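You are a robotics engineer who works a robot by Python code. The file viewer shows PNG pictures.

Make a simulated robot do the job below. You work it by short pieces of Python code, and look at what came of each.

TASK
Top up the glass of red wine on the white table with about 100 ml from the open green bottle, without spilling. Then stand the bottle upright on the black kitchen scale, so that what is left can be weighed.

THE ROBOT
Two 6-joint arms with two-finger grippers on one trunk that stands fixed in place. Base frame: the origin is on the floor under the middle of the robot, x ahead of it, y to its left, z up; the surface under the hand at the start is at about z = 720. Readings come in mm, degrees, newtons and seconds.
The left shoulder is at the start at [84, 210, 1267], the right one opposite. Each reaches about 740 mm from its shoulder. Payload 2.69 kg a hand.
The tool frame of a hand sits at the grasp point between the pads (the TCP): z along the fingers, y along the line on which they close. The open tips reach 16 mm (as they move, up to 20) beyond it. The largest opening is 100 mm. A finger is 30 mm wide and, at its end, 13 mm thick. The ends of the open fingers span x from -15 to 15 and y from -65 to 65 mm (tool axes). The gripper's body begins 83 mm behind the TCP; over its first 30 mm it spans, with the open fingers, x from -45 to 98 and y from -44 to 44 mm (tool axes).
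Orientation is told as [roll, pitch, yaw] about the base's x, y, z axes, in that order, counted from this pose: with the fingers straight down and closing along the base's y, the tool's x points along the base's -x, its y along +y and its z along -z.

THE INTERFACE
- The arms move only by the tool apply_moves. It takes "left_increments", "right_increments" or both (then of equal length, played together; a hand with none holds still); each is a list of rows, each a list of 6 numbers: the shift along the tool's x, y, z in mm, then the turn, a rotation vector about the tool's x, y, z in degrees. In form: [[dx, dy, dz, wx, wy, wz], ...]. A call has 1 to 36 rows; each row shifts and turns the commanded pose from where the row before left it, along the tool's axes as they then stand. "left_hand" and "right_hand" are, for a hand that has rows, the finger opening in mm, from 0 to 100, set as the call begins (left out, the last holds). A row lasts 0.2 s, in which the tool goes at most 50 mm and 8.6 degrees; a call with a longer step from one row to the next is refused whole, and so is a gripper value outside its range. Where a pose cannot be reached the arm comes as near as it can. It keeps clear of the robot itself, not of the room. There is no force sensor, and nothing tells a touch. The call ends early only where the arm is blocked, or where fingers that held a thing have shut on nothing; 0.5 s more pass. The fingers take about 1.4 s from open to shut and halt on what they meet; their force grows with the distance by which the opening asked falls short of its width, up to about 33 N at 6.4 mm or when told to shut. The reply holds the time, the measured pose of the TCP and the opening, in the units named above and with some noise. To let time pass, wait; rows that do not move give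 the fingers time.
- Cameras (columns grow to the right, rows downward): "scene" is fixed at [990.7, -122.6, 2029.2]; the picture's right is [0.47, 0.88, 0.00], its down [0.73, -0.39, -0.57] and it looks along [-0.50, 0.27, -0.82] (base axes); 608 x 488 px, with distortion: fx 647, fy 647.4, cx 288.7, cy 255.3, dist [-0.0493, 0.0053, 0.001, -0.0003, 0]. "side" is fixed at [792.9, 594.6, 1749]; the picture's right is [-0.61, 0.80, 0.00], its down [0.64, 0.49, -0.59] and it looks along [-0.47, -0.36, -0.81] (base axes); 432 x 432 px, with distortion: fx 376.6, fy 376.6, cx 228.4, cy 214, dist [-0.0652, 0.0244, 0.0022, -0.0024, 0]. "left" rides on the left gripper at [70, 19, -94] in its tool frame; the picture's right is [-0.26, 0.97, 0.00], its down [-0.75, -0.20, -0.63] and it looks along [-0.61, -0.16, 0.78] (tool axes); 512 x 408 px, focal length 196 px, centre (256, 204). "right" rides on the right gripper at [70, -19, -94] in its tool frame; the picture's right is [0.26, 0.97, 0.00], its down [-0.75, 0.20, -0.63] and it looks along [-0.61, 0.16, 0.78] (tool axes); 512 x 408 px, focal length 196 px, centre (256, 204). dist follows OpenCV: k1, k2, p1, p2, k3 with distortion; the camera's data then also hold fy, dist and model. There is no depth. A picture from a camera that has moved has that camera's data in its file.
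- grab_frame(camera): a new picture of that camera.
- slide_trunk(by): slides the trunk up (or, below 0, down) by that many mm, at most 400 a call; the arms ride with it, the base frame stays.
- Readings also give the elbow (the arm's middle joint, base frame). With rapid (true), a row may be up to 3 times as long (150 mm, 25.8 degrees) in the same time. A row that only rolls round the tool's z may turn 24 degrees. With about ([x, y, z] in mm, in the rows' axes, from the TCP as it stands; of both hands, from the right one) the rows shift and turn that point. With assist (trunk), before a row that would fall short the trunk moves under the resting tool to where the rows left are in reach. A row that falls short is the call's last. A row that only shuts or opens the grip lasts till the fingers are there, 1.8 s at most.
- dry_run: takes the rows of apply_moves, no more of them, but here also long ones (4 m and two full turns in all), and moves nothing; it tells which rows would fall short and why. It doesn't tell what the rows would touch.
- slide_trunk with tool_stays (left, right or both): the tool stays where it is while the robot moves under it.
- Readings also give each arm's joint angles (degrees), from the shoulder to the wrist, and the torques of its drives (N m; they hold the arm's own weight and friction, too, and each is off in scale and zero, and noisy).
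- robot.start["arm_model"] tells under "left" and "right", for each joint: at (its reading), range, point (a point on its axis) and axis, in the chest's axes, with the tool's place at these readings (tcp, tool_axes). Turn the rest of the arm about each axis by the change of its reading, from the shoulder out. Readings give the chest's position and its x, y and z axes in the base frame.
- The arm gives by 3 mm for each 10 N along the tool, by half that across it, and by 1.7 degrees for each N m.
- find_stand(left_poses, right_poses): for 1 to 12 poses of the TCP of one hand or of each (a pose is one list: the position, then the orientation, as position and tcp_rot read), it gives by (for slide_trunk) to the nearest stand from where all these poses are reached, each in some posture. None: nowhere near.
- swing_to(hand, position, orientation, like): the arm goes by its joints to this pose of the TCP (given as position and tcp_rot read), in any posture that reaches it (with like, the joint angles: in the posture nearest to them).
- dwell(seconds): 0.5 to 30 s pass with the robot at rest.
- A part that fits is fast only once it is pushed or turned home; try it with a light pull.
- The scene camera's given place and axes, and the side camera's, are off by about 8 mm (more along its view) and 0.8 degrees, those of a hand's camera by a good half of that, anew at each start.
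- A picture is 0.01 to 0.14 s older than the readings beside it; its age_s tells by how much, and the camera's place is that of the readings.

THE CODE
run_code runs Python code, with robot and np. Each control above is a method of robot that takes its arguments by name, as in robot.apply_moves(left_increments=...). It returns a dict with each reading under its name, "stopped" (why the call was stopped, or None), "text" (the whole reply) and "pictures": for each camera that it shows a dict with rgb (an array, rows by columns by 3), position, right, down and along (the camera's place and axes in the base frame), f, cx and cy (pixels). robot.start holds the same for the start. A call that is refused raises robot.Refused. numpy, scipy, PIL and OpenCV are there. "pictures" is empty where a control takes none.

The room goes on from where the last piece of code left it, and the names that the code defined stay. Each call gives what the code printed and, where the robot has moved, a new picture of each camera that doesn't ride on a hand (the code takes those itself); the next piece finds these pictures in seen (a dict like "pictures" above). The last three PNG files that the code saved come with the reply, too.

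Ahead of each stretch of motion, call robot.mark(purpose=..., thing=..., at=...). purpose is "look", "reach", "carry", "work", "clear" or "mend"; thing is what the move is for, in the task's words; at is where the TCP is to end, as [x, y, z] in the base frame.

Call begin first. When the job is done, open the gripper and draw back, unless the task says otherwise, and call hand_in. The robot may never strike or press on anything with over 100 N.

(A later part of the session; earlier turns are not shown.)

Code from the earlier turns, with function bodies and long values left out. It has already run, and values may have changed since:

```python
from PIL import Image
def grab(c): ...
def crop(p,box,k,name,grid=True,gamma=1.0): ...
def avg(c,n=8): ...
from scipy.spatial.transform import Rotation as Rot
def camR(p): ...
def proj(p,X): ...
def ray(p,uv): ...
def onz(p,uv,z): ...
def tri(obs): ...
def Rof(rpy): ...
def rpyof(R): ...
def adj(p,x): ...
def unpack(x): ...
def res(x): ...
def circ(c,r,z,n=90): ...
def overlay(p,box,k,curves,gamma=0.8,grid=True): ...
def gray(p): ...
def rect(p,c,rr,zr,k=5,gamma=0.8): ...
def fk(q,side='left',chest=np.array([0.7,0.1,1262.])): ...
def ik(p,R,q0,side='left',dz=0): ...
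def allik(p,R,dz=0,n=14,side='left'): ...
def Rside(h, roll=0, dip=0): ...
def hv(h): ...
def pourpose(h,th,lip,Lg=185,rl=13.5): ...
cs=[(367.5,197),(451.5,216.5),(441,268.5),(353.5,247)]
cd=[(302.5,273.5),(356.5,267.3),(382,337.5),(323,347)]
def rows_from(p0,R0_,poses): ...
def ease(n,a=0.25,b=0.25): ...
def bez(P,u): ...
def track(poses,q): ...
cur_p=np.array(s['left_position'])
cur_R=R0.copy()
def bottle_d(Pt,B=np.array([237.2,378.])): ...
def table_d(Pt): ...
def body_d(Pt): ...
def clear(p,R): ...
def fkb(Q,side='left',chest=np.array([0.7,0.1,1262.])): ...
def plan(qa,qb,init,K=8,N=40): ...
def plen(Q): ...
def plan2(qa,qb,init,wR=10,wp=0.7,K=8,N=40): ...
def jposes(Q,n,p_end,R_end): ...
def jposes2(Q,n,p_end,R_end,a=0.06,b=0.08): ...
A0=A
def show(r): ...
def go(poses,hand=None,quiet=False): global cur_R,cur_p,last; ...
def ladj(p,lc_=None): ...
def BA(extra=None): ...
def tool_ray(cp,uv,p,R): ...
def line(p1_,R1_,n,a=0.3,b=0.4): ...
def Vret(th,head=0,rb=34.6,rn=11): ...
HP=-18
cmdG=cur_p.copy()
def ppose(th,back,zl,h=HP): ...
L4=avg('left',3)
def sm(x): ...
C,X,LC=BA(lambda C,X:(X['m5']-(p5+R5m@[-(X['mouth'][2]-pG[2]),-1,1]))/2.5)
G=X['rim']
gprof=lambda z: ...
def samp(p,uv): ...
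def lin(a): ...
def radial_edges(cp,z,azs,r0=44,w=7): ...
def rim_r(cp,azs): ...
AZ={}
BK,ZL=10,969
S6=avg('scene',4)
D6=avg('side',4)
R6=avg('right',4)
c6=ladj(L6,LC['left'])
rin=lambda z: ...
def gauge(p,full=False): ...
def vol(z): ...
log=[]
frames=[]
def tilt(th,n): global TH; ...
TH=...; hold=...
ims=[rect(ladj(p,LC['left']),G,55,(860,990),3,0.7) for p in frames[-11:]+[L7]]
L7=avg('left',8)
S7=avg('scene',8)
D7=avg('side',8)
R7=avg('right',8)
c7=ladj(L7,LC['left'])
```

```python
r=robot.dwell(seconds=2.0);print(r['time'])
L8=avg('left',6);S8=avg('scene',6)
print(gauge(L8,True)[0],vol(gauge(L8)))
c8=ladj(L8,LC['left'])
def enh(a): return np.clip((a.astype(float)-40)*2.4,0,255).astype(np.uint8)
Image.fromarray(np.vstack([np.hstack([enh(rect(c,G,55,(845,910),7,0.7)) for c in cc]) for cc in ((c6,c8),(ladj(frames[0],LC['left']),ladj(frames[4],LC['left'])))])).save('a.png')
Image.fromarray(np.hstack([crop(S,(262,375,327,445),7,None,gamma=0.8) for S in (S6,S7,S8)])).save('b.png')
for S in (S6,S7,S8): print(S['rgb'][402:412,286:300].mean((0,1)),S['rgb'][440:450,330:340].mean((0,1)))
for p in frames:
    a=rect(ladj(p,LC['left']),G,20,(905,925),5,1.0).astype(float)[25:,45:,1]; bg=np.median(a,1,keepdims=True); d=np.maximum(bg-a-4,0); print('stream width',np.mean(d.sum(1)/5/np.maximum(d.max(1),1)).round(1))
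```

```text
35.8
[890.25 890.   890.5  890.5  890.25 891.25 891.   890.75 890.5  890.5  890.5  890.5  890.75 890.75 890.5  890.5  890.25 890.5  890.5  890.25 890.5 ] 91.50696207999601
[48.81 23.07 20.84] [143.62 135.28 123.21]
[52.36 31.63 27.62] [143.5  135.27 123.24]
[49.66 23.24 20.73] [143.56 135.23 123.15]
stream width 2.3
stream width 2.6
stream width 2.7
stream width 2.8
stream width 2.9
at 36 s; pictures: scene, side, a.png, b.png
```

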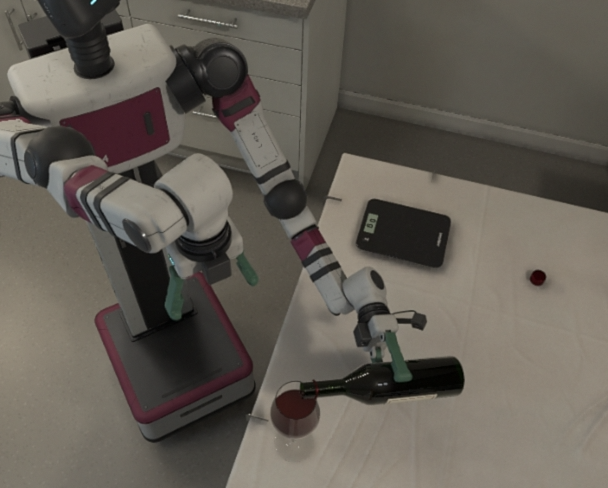

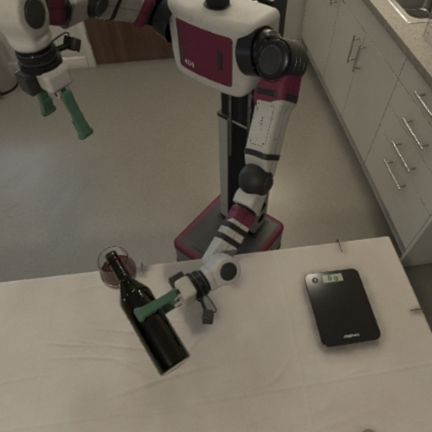

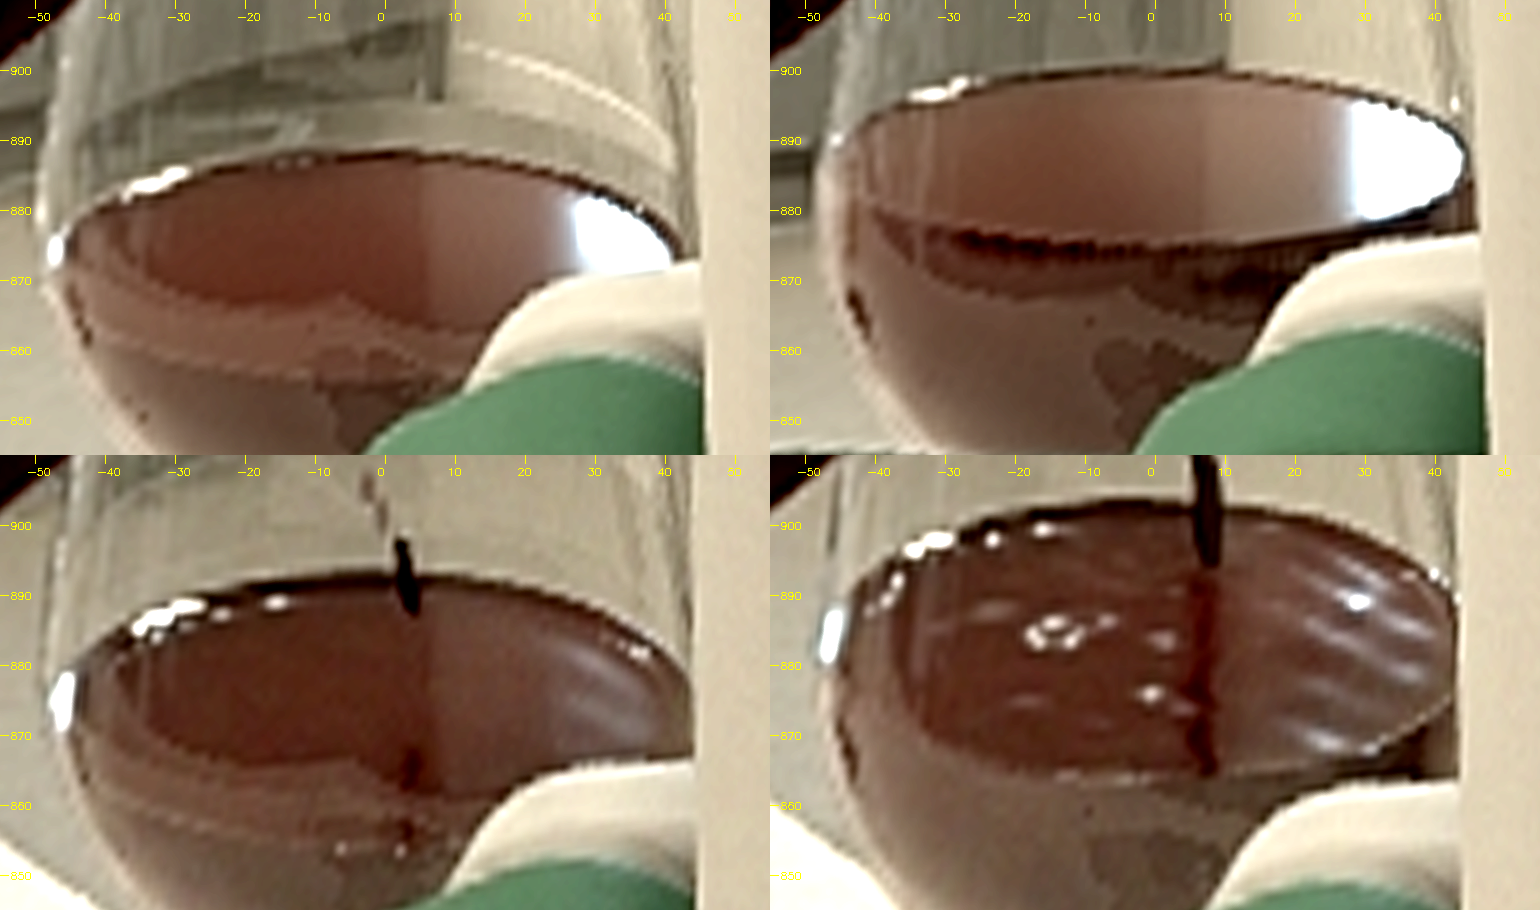

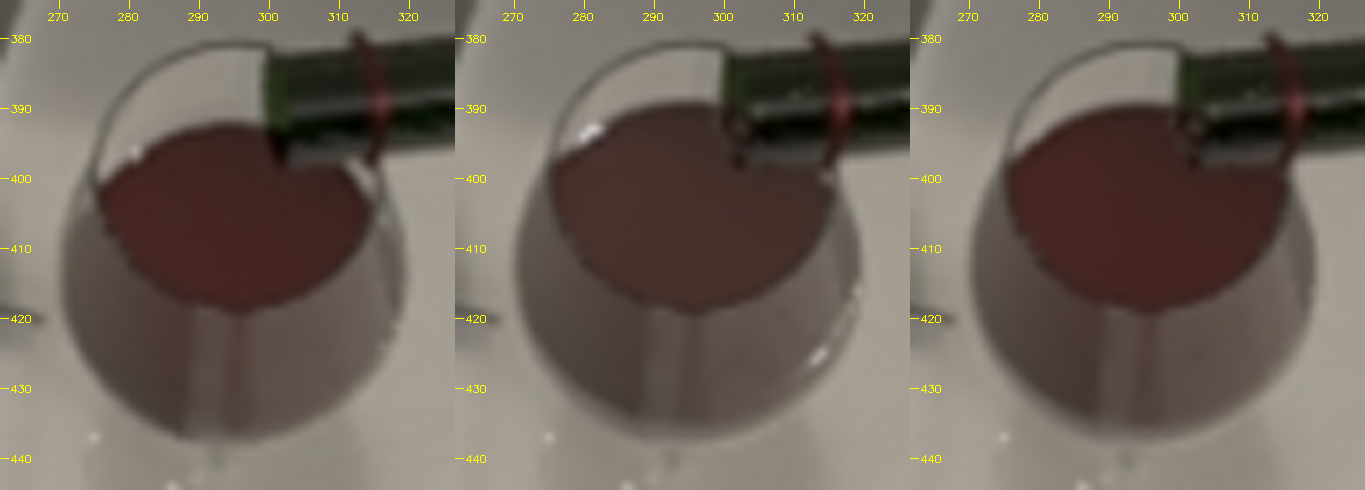

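```python
robot.mark(purpose='work',thing='pour wine from the green bottle into the glass',at=ppose(79,BK,ZL+2)[0].round(0).tolist())
poses=[ppose(79+9.7*u,BK,ZL+2*(1-u)) for u in ease(8,0.3,0.6)]+[ppose(88.7,BK,ZL)]*5+[ppose(88.7-9.7*u,BK,ZL+2*u) for u in (0.3,0.6,0.82,0.95,1)]
r=go(poses,quiet=True)
print(vol(gauge(grab('left'))))
r=robot.dwell(seconds=2.0);print(r['time'])
L9=avg('left',6);S9=avg('scene',6)
print(gauge(L9,True)[0],vol(gauge(L9)))
c9=ladj(L9,LC['left'])
Image.fromarray(np.hstack([enh(rect(c,G,55,(845,960),7,0.7)) for c in (c6,c9)])).save('a.png')
Image.fromarray(np.hstack([crop(S,(262,375,327,465),7,None,gamma=0.8) for S in (S6,S8,S9)])).save('b.png')
```

```text
117.80228075132595
42.0
[893.5  894.   893.75 893.75 894.   894.25 894.   893.75 894.25 894.25 894.25 894.   894.   894.25 894.   894.   893.5  893.5  893.25 893.75 894.25] 112.02060693768313
at 42 s; pictures: scene, side, a.png, b.png
```

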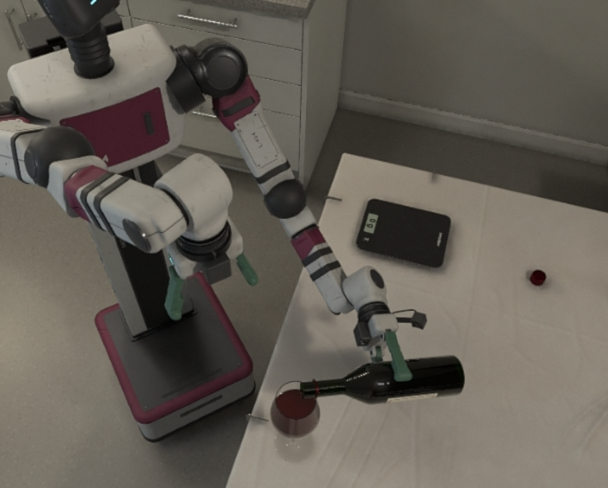

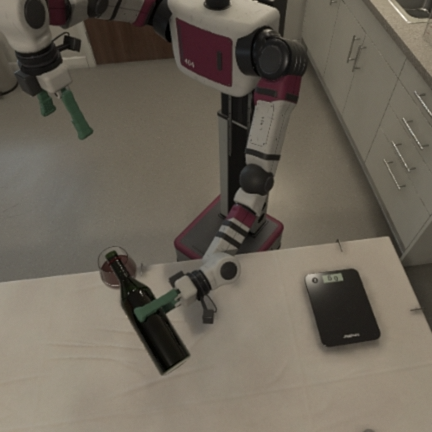

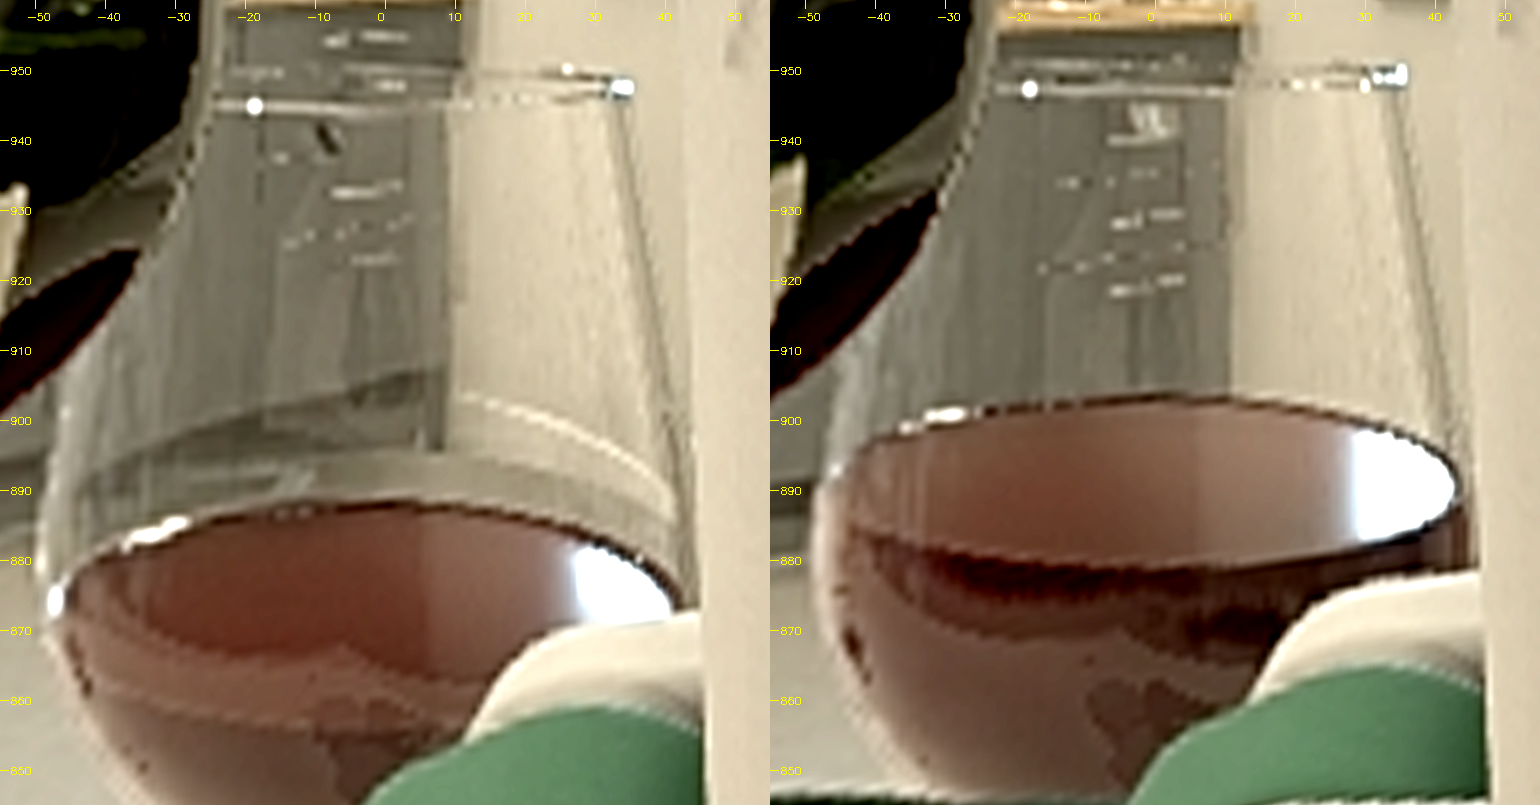

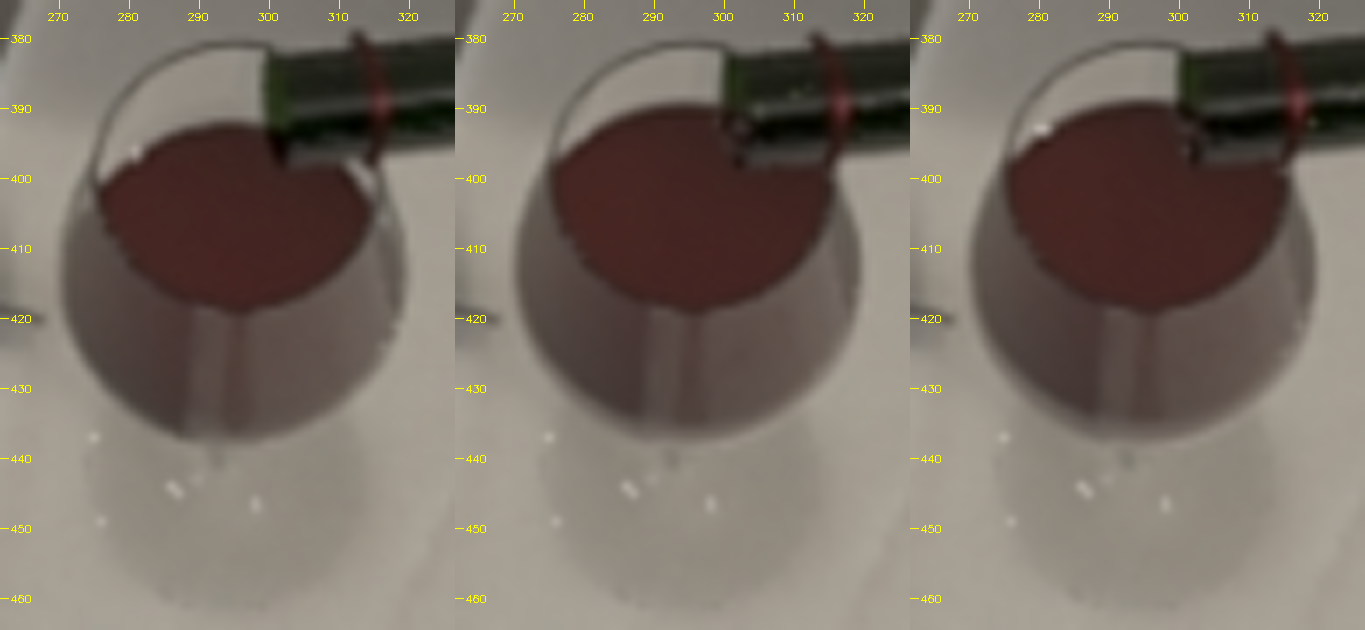

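```python
zt=X['foot'][2]-0.4; zs=X['disp'][2]
SC=np.array([onz(C['scene'],u,zs) for u in cs]); SD=np.array([onz(C['side'],u,zs) for u in cd]); print(SC.mean(0),SD.mean(0),zs-zt)
HS_=27
pS=np.array([268.,601.,cmdG[2]+(zs-zt)]); pA=pS+[0,0,9]
n=32; U=ease(n,0.5,0.4); T=(np.arange(n)+1)/n
poses=[(bez([cur_p,cur_p+[-130,60,0],[400,470,935],pA+[5,-8,75],pA+[0,0,35],pA],u),Rside(HP+(HS_-HP)*sm((u-0.2)/0.65),79*(1-sm(t/0.48)))) for u,t in zip(U,T)]
q=track(poses+[(pS,Rside(HS_)),(pS-110*hv(HS_)+[0,0,15],Rside(HS_))],np.array(last['left_joint angles']))
rows=rows_from(cur_p,cur_R,poses)
print(np.linalg.norm(np.array(rows)[:,:3],axis=1).max(),np.linalg.norm(np.array(rows)[:,3:],axis=1).max())
print(robot.dry_run(left_increments=rows_from(cur_p,cur_R,poses+[(pS,Rside(HS_)),(pS-130*hv(HS_)+[0,0,15],Rside(HS_))]))['text'])
```

```text
[264.89 594.72 737.39] [264.02 596.19 737.39] 19.688515502197674
[658. 269. 955.] [ 30.  14.  36. -31.  32. -36.] dq 2 err 0.0 elb [ 246.  267. 1035.] wr [463. 333. 955.]
[654. 271. 955.] [ 28.  14.  38. -32.  32. -32.] dq 4 err 0.0 elb [ 240.  269. 1031.] wr [459. 335. 955.]
[646. 275. 954.] [ 26.  15.  41. -33.  31. -27.] dq 6 err 0.0 elb [ 232.  273. 1026.] wr [451. 338. 955.]
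[636. 280. 954.] [ 24.  16.  45. -34.  31. -19.] dq 7 err 0.0 elb [ 220.  279. 1021.] wr [441. 344. 954.]
[623. 288. 954.] [ 21.  17.  49. -35.  31. -11.] dq 8 err 0.0 elb [ 206.  285. 1015.] wr [428. 351. 954.]
[608. 297. 954.] [ 18.  18.  53. -36.  30.  -2.] dq 9 err 0.0 elb [ 189.  293. 1010.] wr [413. 361. 954.]
[590. 309. 953.] [ 14.  19.  57. -36.  31.   8.] dq 9 err 0.0 elb [ 171.  303. 1006.] wr [395. 372. 953.]
[570. 323. 952.] [ 10.  21.  60. -35.  31.  16.] dq 9 err 0.0 elb [ 152.  314. 1003.] wr [375. 387. 952.]
[548. 340. 951.] [  6.  24.  63. -33.  32.  24.] dq 8 err 0.0 elb [ 132.  326. 1003.] wr [353. 403. 951.]
[524. 359. 950.] [  2.  26.  66. -31.  34.  31.] dq 7 err 0.0 elb [ 111.  338. 1005.] wr [329. 422. 950.]
[500. 379. 948.] [ -2.  29.  68. -26.  35.  36.] dq 5 err 0.0 elb [  89.  350. 1009.] wr [304. 440. 948.]
[474. 401. 947.] [ -6.  31.  71. -21.  35.  39.] dq 5 err 0.0 elb [  66.  360. 1014.] wr [277. 456. 947.]
[449. 424. 945.] [-11.  33.  73. -14.  35.  40.] dq 7 err 0.0 elb [  42.  369. 1021.] wr [249. 470. 945.]
[423. 448. 943.] [-15.  35.  76.  -6.  34.  37.] dq 8 err 0.0 elb [  20.  375. 1028.] wr [221. 482. 943.]
[399. 471. 941.] [-19.  36.  79.   3.  32.  32.] dq 9 err 0.0 elb [  -0.  379. 1037.] wr [195. 490. 941.]
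[376. 493. 939.] [-23.  37.  82.  14.  31.  24.] dq 11 err 0.0 elb [ -19.  383. 1045.] wr [171. 496. 939.]
[355. 513. 936.] [-27.  38.  85.  26.  30.  14.] dq 12 err 0.0 elb [ -34.  386. 1054.] wr [151. 499. 936.]
[337. 531. 933.] [-29.  40.  88.  38.  30.   4.] dq 12 err 0.0 elb [ -45.  389. 1062.] wr [134. 500. 933.]
[320. 548. 930.] [-31.  41.  90.  49.  30.  -5.] dq 11 err 0.0 elb [ -53.  392. 1070.] wr [121. 501. 930.]
[306. 562. 925.] [-33.  41.  90.  58.  31. -12.] dq 9 err 0.0 elb [ -58.  393. 1074.] wr [111. 500. 925.]
[294. 574. 920.] [-33.  41.  90.  64.  33. -16.] dq 6 err 0.0 elb [ -60.  394. 1076.] wr [103. 499. 920.]
[285. 583. 915.] [-33.  41.  89.  67.  34. -19.] dq 3 err 0.0 elb [ -61.  393. 1075.] wr [ 98. 499. 915.]
[279. 590. 909.] [-33.  41.  87.  68.  35. -19.] dq 2 err 0.0 elb [ -59.  391. 1073.] wr [ 94. 500. 909.]
[274. 594. 903.] [-32.  40.  85.  66.  36. -17.] dq 2 err 0.0 elb [ -57.  388. 1068.] wr [ 91. 502. 903.]
[271. 597. 897.] [-31.  39.  82.  62.  37. -14.] dq 4 err 0.0 elb [ -54.  385. 1064.] wr [ 89. 504. 897.]
[269. 599. 892.] [-30.  38.  79.  59.  37. -11.] dq 3 err 0.0 elb [ -50.  382. 1059.] wr [ 87. 506. 892.]
[269. 600. 887.] [-29.  37.  77.  57.  38.  -9.] dq 3 err 0.0 elb [ -46.  379. 1055.] wr [ 86. 507. 887.]
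[268. 601. 883.] [-28.  36.  75.  54.  39.  -7.] dq 2 err 0.0 elb [ -42.  377. 1051.] wr [ 86. 508. 883.]
[268. 601. 879.] [-27.  36.  73.  53.  39.  -6.] dq 2 err 0.0 elb [ -40.  375. 1048.] wr [ 85. 508. 879.]
[268. 601. 877.] [-27.  35.  72.  52.  40.  -5.] dq 1 err 0.0 elb [ -37.  374. 1046.] wr [ 85. 508. 877.]
[268. 601. 875.] [-27.  35.  71.  51.  40.  -4.] dq 1 err 0.0 elb [ -36.  373. 1045.] wr [ 85. 508. 875.]
[268. 601. 875.] [-27.  35.  71.  51.  40.  -4.] dq 0 err 0.0 elb [ -36.  373. 1045.] wr [ 85. 508. 875.]
[268. 601. 866.] [-25.  34.  66.  47.  42.  -1.] dq 5 err 0.0 elb [ -27.  368. 1038.] wr [ 85. 508. 866.]
[170. 551. 881.] [-43.  30.  82.  47.  47.  -4.] dq 19 err 0.0 elb [-115.  336. 1072.] wr [-13. 458. 881.]
34.46727142412224 7.699705936290613
every row is in reach
at 42 s; pictures: scene, side
```

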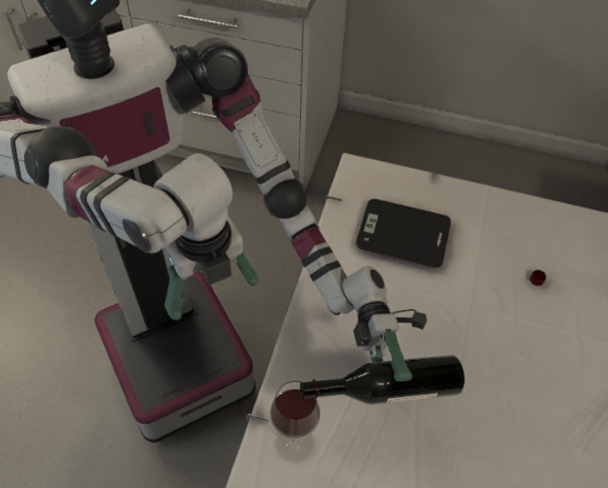

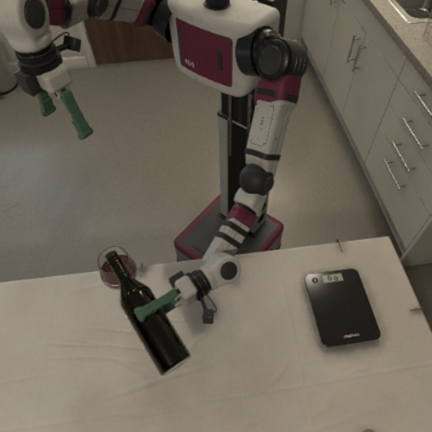

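```python
poses=[(p,R@Rot.from_rotvec([0,0,-0.5*t],degrees=True).as_matrix()) for (p,R),t in zip(poses,T)]
robot.mark(purpose='carry',thing='green bottle onto the black kitchen scale',at=pS.round(0).tolist())
r=go(poses)
L10=avg('left',3);S10=avg('scene',4);D10=avg('side',4)
Image.fromarray(np.hstack([crop(L4,(60,0,400,340),2,None,gamma=0.6,grid=False),crop(L10,(60,0,400,340),2,None,gamma=0.6,grid=False)])).save('a.png')
Image.fromarray(np.hstack([crop(S10,(335,130,465,280),5,None,gamma=0.6),crop(D10,(290,210,420,360),5,None,gamma=0.6)])).save('b.png')
```

```text
time: 49.4
left_position: [267.3, 602.2, 875.5]
left_tcp_rot: [-54.3, -89.4, 81.2]
left_width: 74.6
left_joint angles: [-27.6, 35.8, 0.0, 72.9, 52.7, 39.1, -5.4]
left_joint torques: [0.16, 10.88, 0.18, 3.33, -1.08, 2.48, 0.04]
left_elbow: [-39.3, 372.2, 1044.9]
right_position: [528.8, 2.3, 1286.3]
right_tcp_rot: [-0.1, 0.0, 0.0]
right_width: 100.0
right_joint angles: [116.1, 7.9, 0.0, 3.5, -156.7, 114.7, -160.9]
right_joint torques: [13.51, 6.52, 0.94, 3.53, 1.06, -0.02, 0.09]
right_elbow: [334.4, -114.3, 1416.9]
left joints allow a turn about the tool's z of: [160.0, -170.0]
trunk travel left (down, up): [-818.0, 122.0]
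chest position: [1.6, 2.0, 1260.6]
chest axes: [[1.0, 0.0, -0.0006], [0.0, 1.0, -0.0016], [0.0006, 0.0016, 1.0]]
cmd [268.   601.   874.69] roterr [-0.15  0.32 -0.1 ]
at 49 s; pictures: scene, side, a.png, b.png
```

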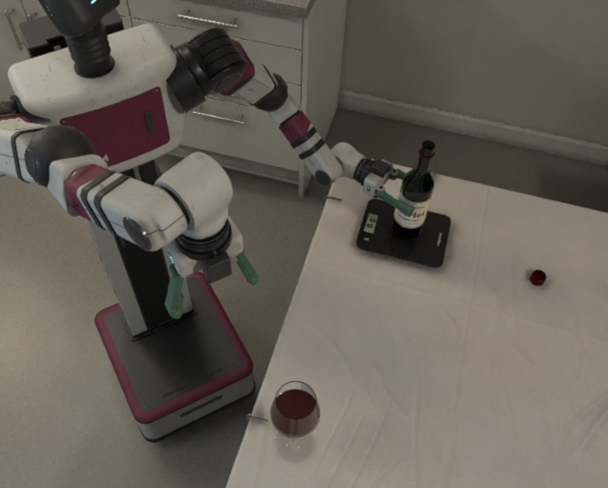

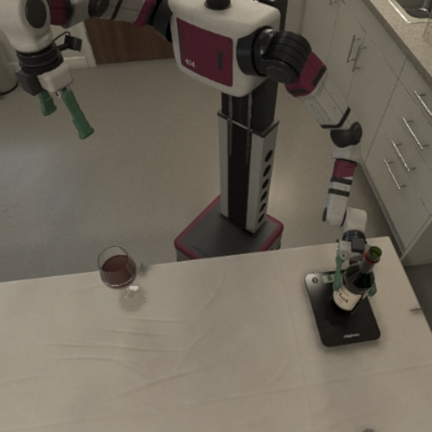

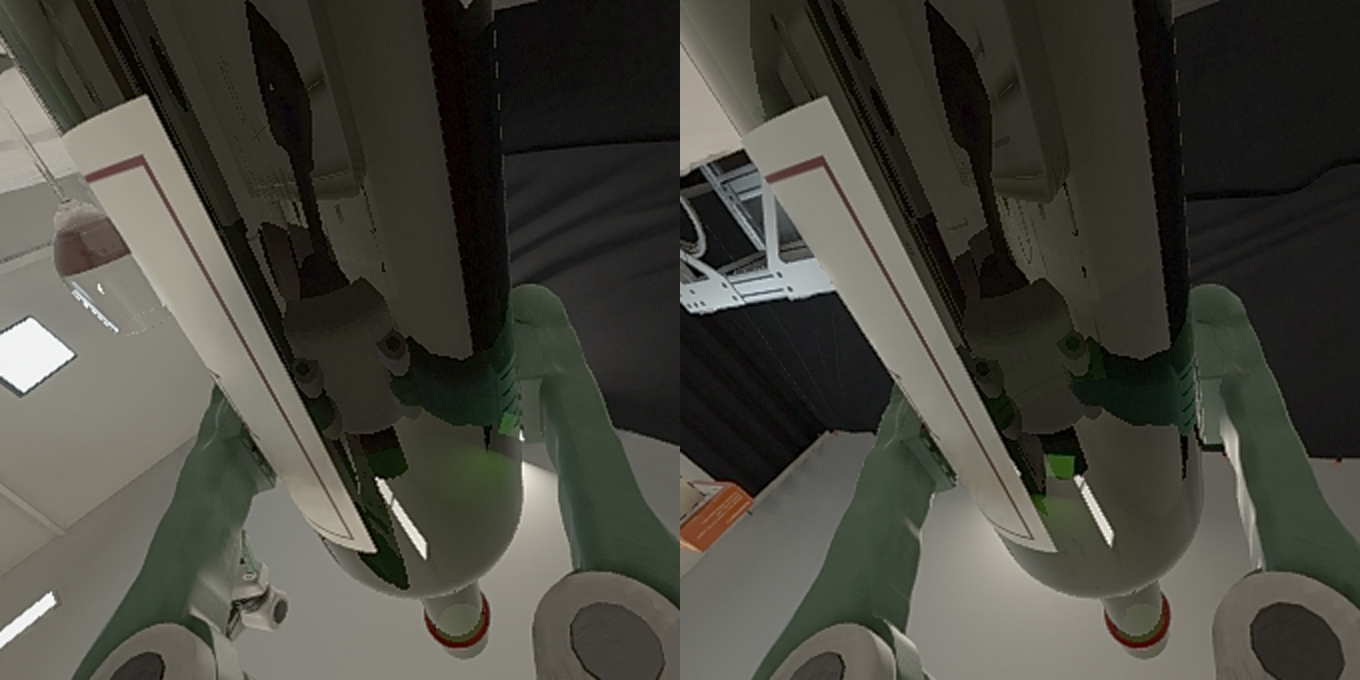

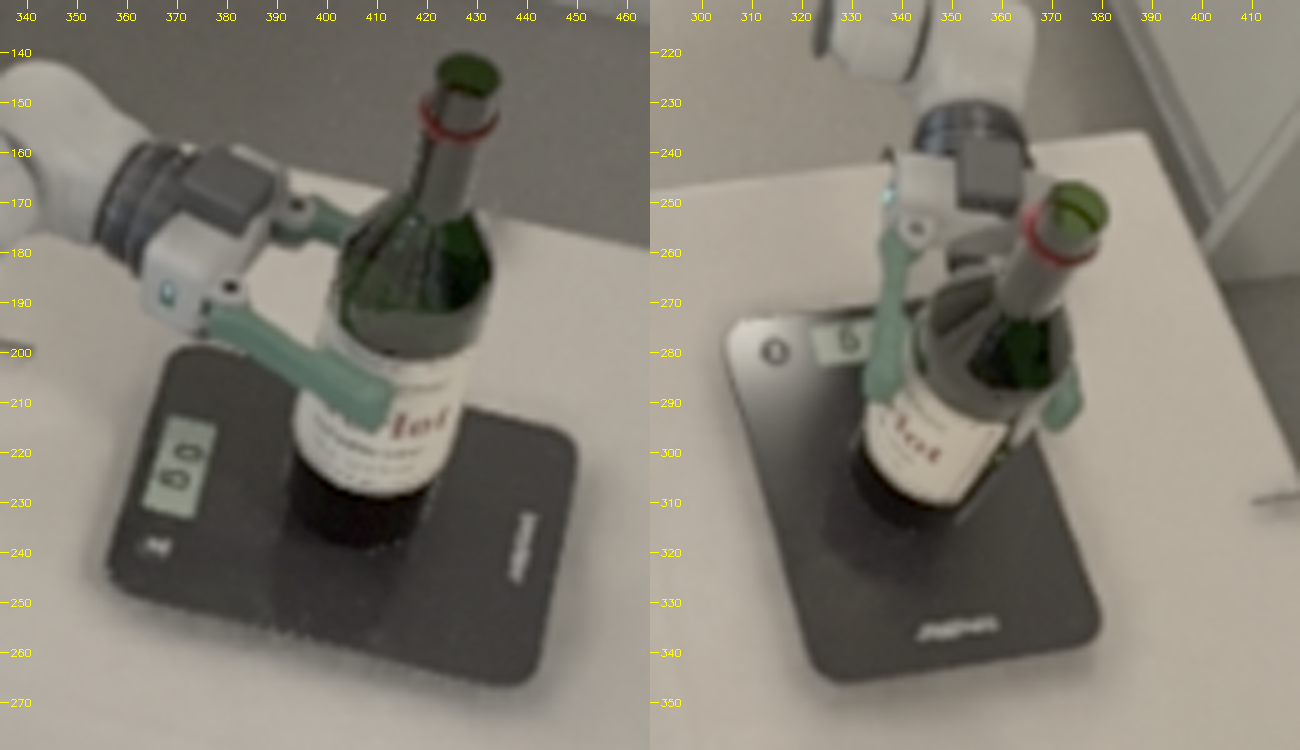

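```python
robot.mark(purpose='carry',thing='green bottle onto the black kitchen scale',at=pS.round(0).tolist())
r=go(line(pS,cur_R,4,0.2,0.6),quiet=True);print(r['left_position'],r['left_joint torques'])
for i in range(4):
    if r['left_joint torques'][5]<1.6: break
    r=go([(cur_p-[0,0,1.8],cur_R)],quiet=True);print(r['left_position'],r['left_joint torques'])
S11=avg('scene',4);D11=avg('side',4)
Image.fromarray(np.hstack([crop(S11,(335,130,465,280),5,None,gamma=0.6),crop(D11,(290,210,420,360),5,None,gamma=0.6)])).save('b.png')
```

```text
[266.9, 602.2, 864.7] [0.06, 11.08, 0.13, 3.77, -1.0, 2.46, 0.08]
[267.6, 600.8, 865.4] [0.08, 10.1, -0.07, 2.94, -1.02, 2.17, 0.14]
[266.7, 600.6, 864.9] [-0.21, 9.4, 0.12, 2.35, -0.87, 1.36, 0.09]
at 51 s; pictures: scene, side, b.png
```

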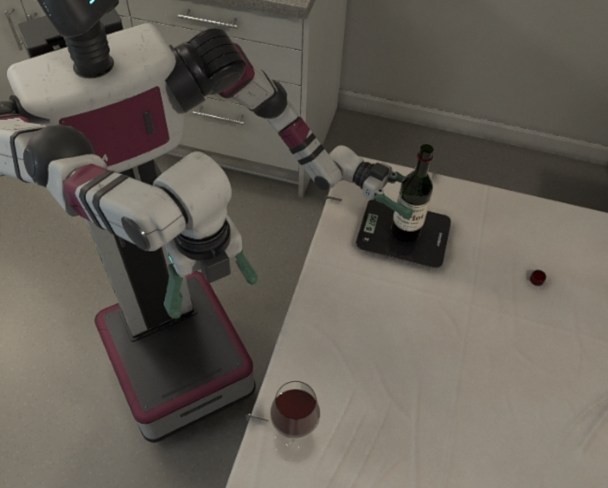

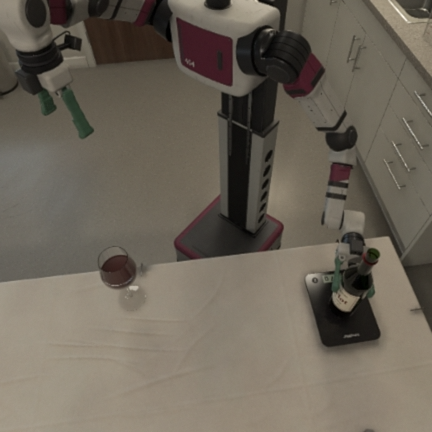

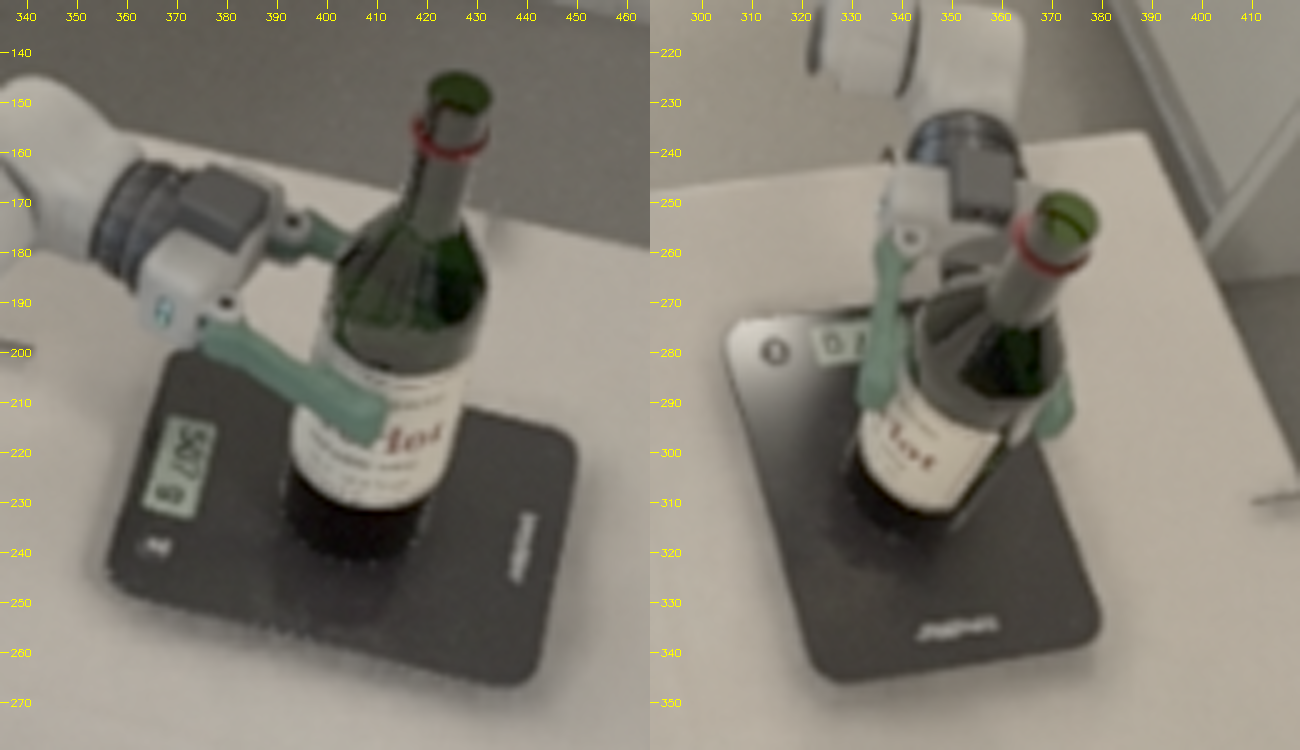

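```python
pB=cur_p-140*hv(HS_)+[0,0,20]
robot.mark(purpose='clear',thing='green bottle on the black kitchen scale',at=pB.round(0).tolist())
poses=[(cur_p.copy(),cur_R)]*5+line(pB,cur_R,8,0.5,0.4)
print(robot.dry_run(left_increments=rows_from(cur_p,cur_R,poses))['text'])
r=go([(cur_p.copy(),cur_R)],100,quiet=True);print(r['left_width'])
if r['left_width']>95: r=go(line(pB,cur_R,8,0.5,0.4))
S12=avg('scene',8);D12=avg('side',8);L12=avg('left',4)
Image.fromarray(np.hstack([crop(S12,(315,130,465,280),5,None,gamma=0.6),crop(D12,(290,210,420,360),5,None,gamma=0.6)])).save('a.png')
Image.fromarray(np.hstack([crop(A0['scene'],(240,280,440,488),4,None,gamma=0.8),crop(S12,(240,280,440,488),4,None,gamma=0.8)])).save('b.png')
crop(L12,(0,0,512,408),2,'c.png',grid=False,gamma=0.6)
```

```text
every row is in reach
100.2
time: 55.0
left_position: [141.3, 536.7, 879.4]
left_tcp_rot: [-80.2, -89.6, 107.2]
left_width: 100.2
left_joint angles: [-46.8, 27.4, 0.0, 82.3, 43.1, 50.2, -1.9]
left_joint torques: [-5.13, 6.27, 0.12, 1.39, -0.73, 1.12, 0.14]
left_elbow: [-130.8, 322.8, 1074.9]
right_position: [526.7, 1.2, 1286.8]
right_tcp_rot: [0.0, 0.0, 0.0]
right_width: 100.0
right_joint angles: [116.1, 7.9, 0.0, 3.4, -156.7, 114.7, -160.9]
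right_joint torques: [13.87, 6.59, 0.98, 3.42, 1.06, -0.04, 0.08]
right_elbow: [334.4, -114.3, 1416.9]
left joints allow a turn about the tool's z of: [170.0, -170.0]
trunk travel left (down, up): [-818.0, 122.0]
chest position: [-0.5, -0.9, 1260.5]
chest axes: [[1.0, 0.0, -0.0001], [0.0, 1.0, -0.0001], [0.0001, 0.0001, 1.0]]
cmd [143.26 537.44 882.09] roterr [ 0.06  0.11 -0.  ]
at 55 s; pictures: scene, side, a.png, b.png, c.png
```

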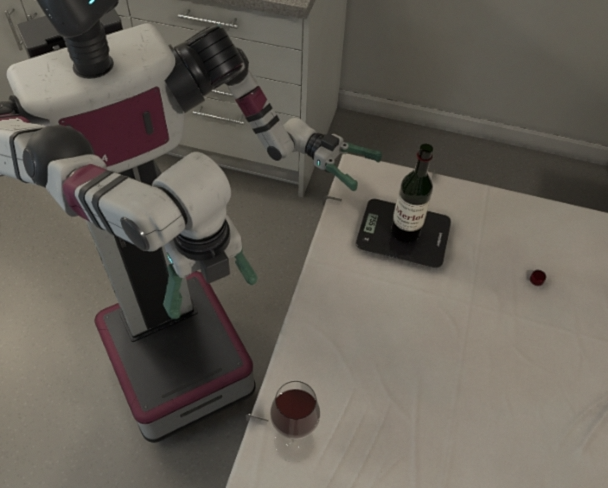

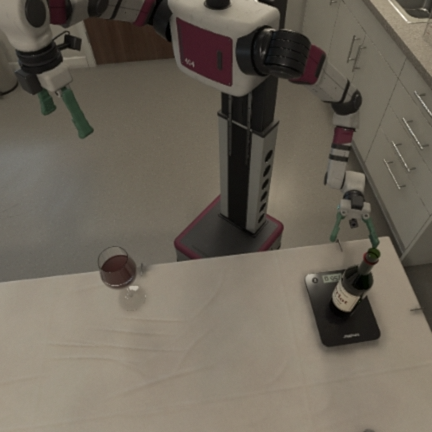

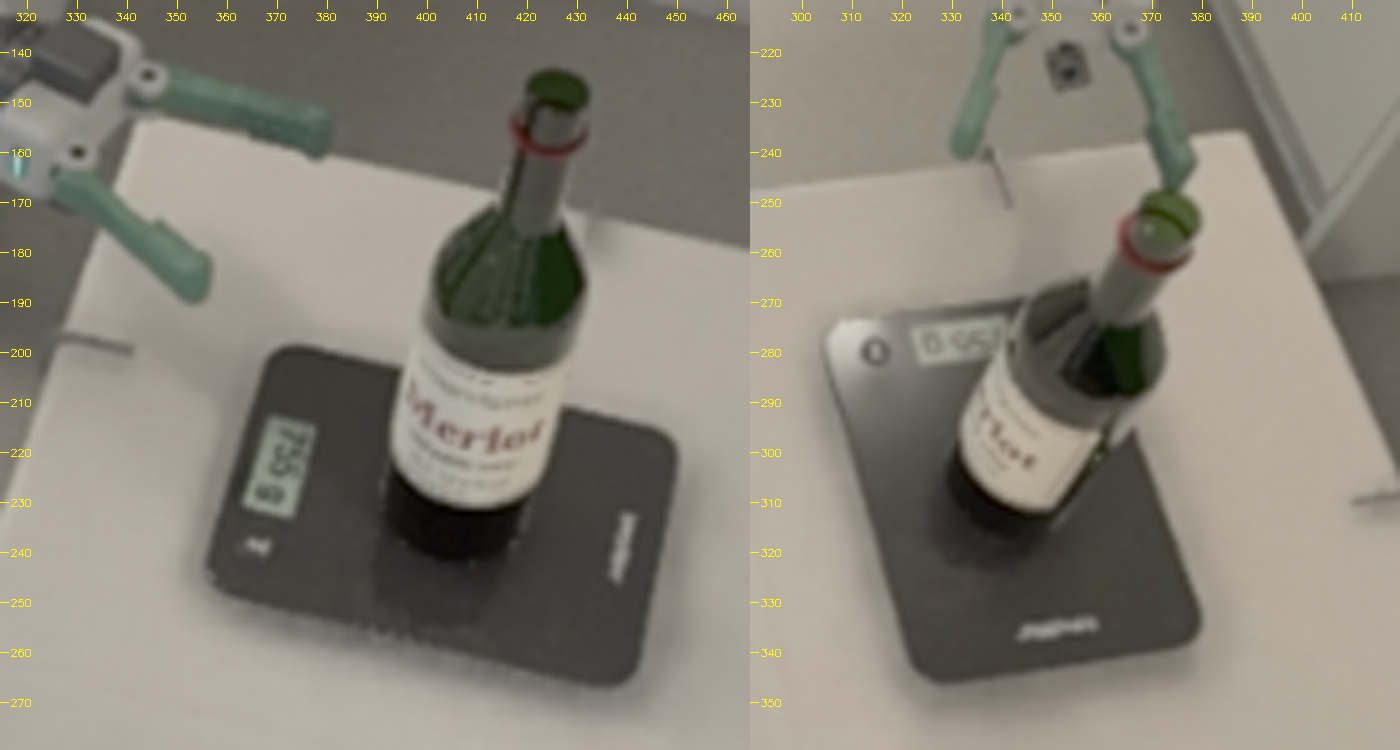

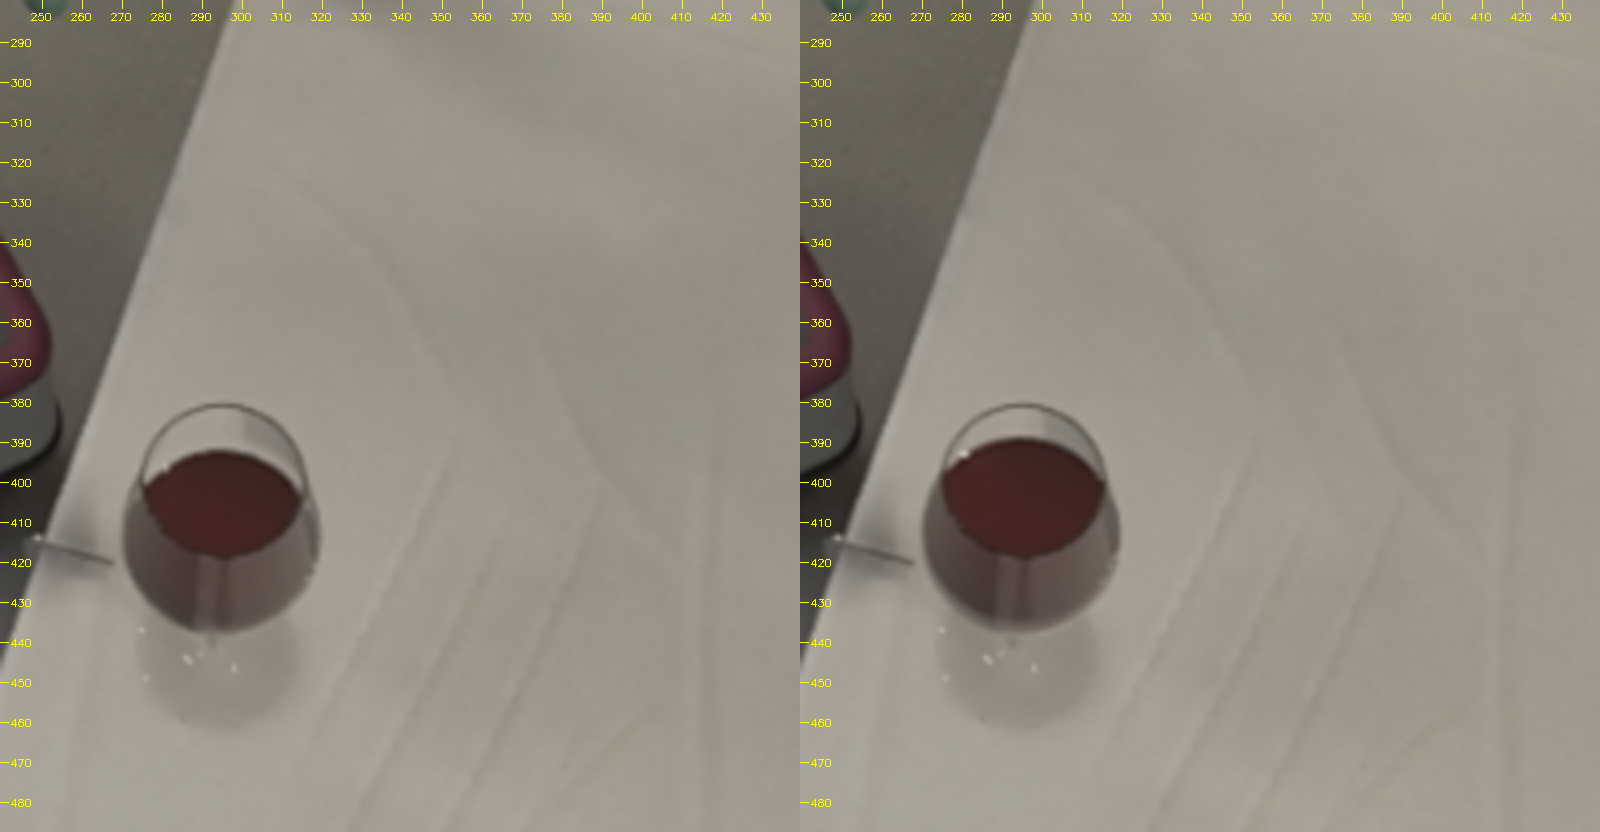

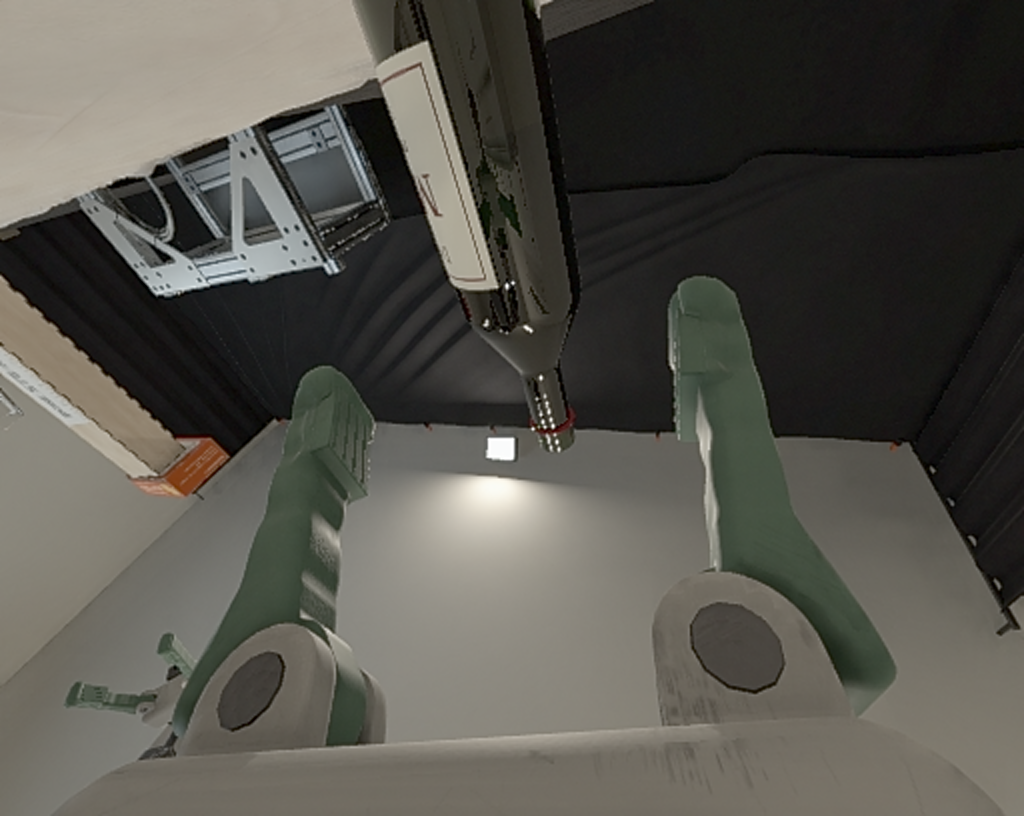

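Request:
hand_in()

```text
Handed in.
```

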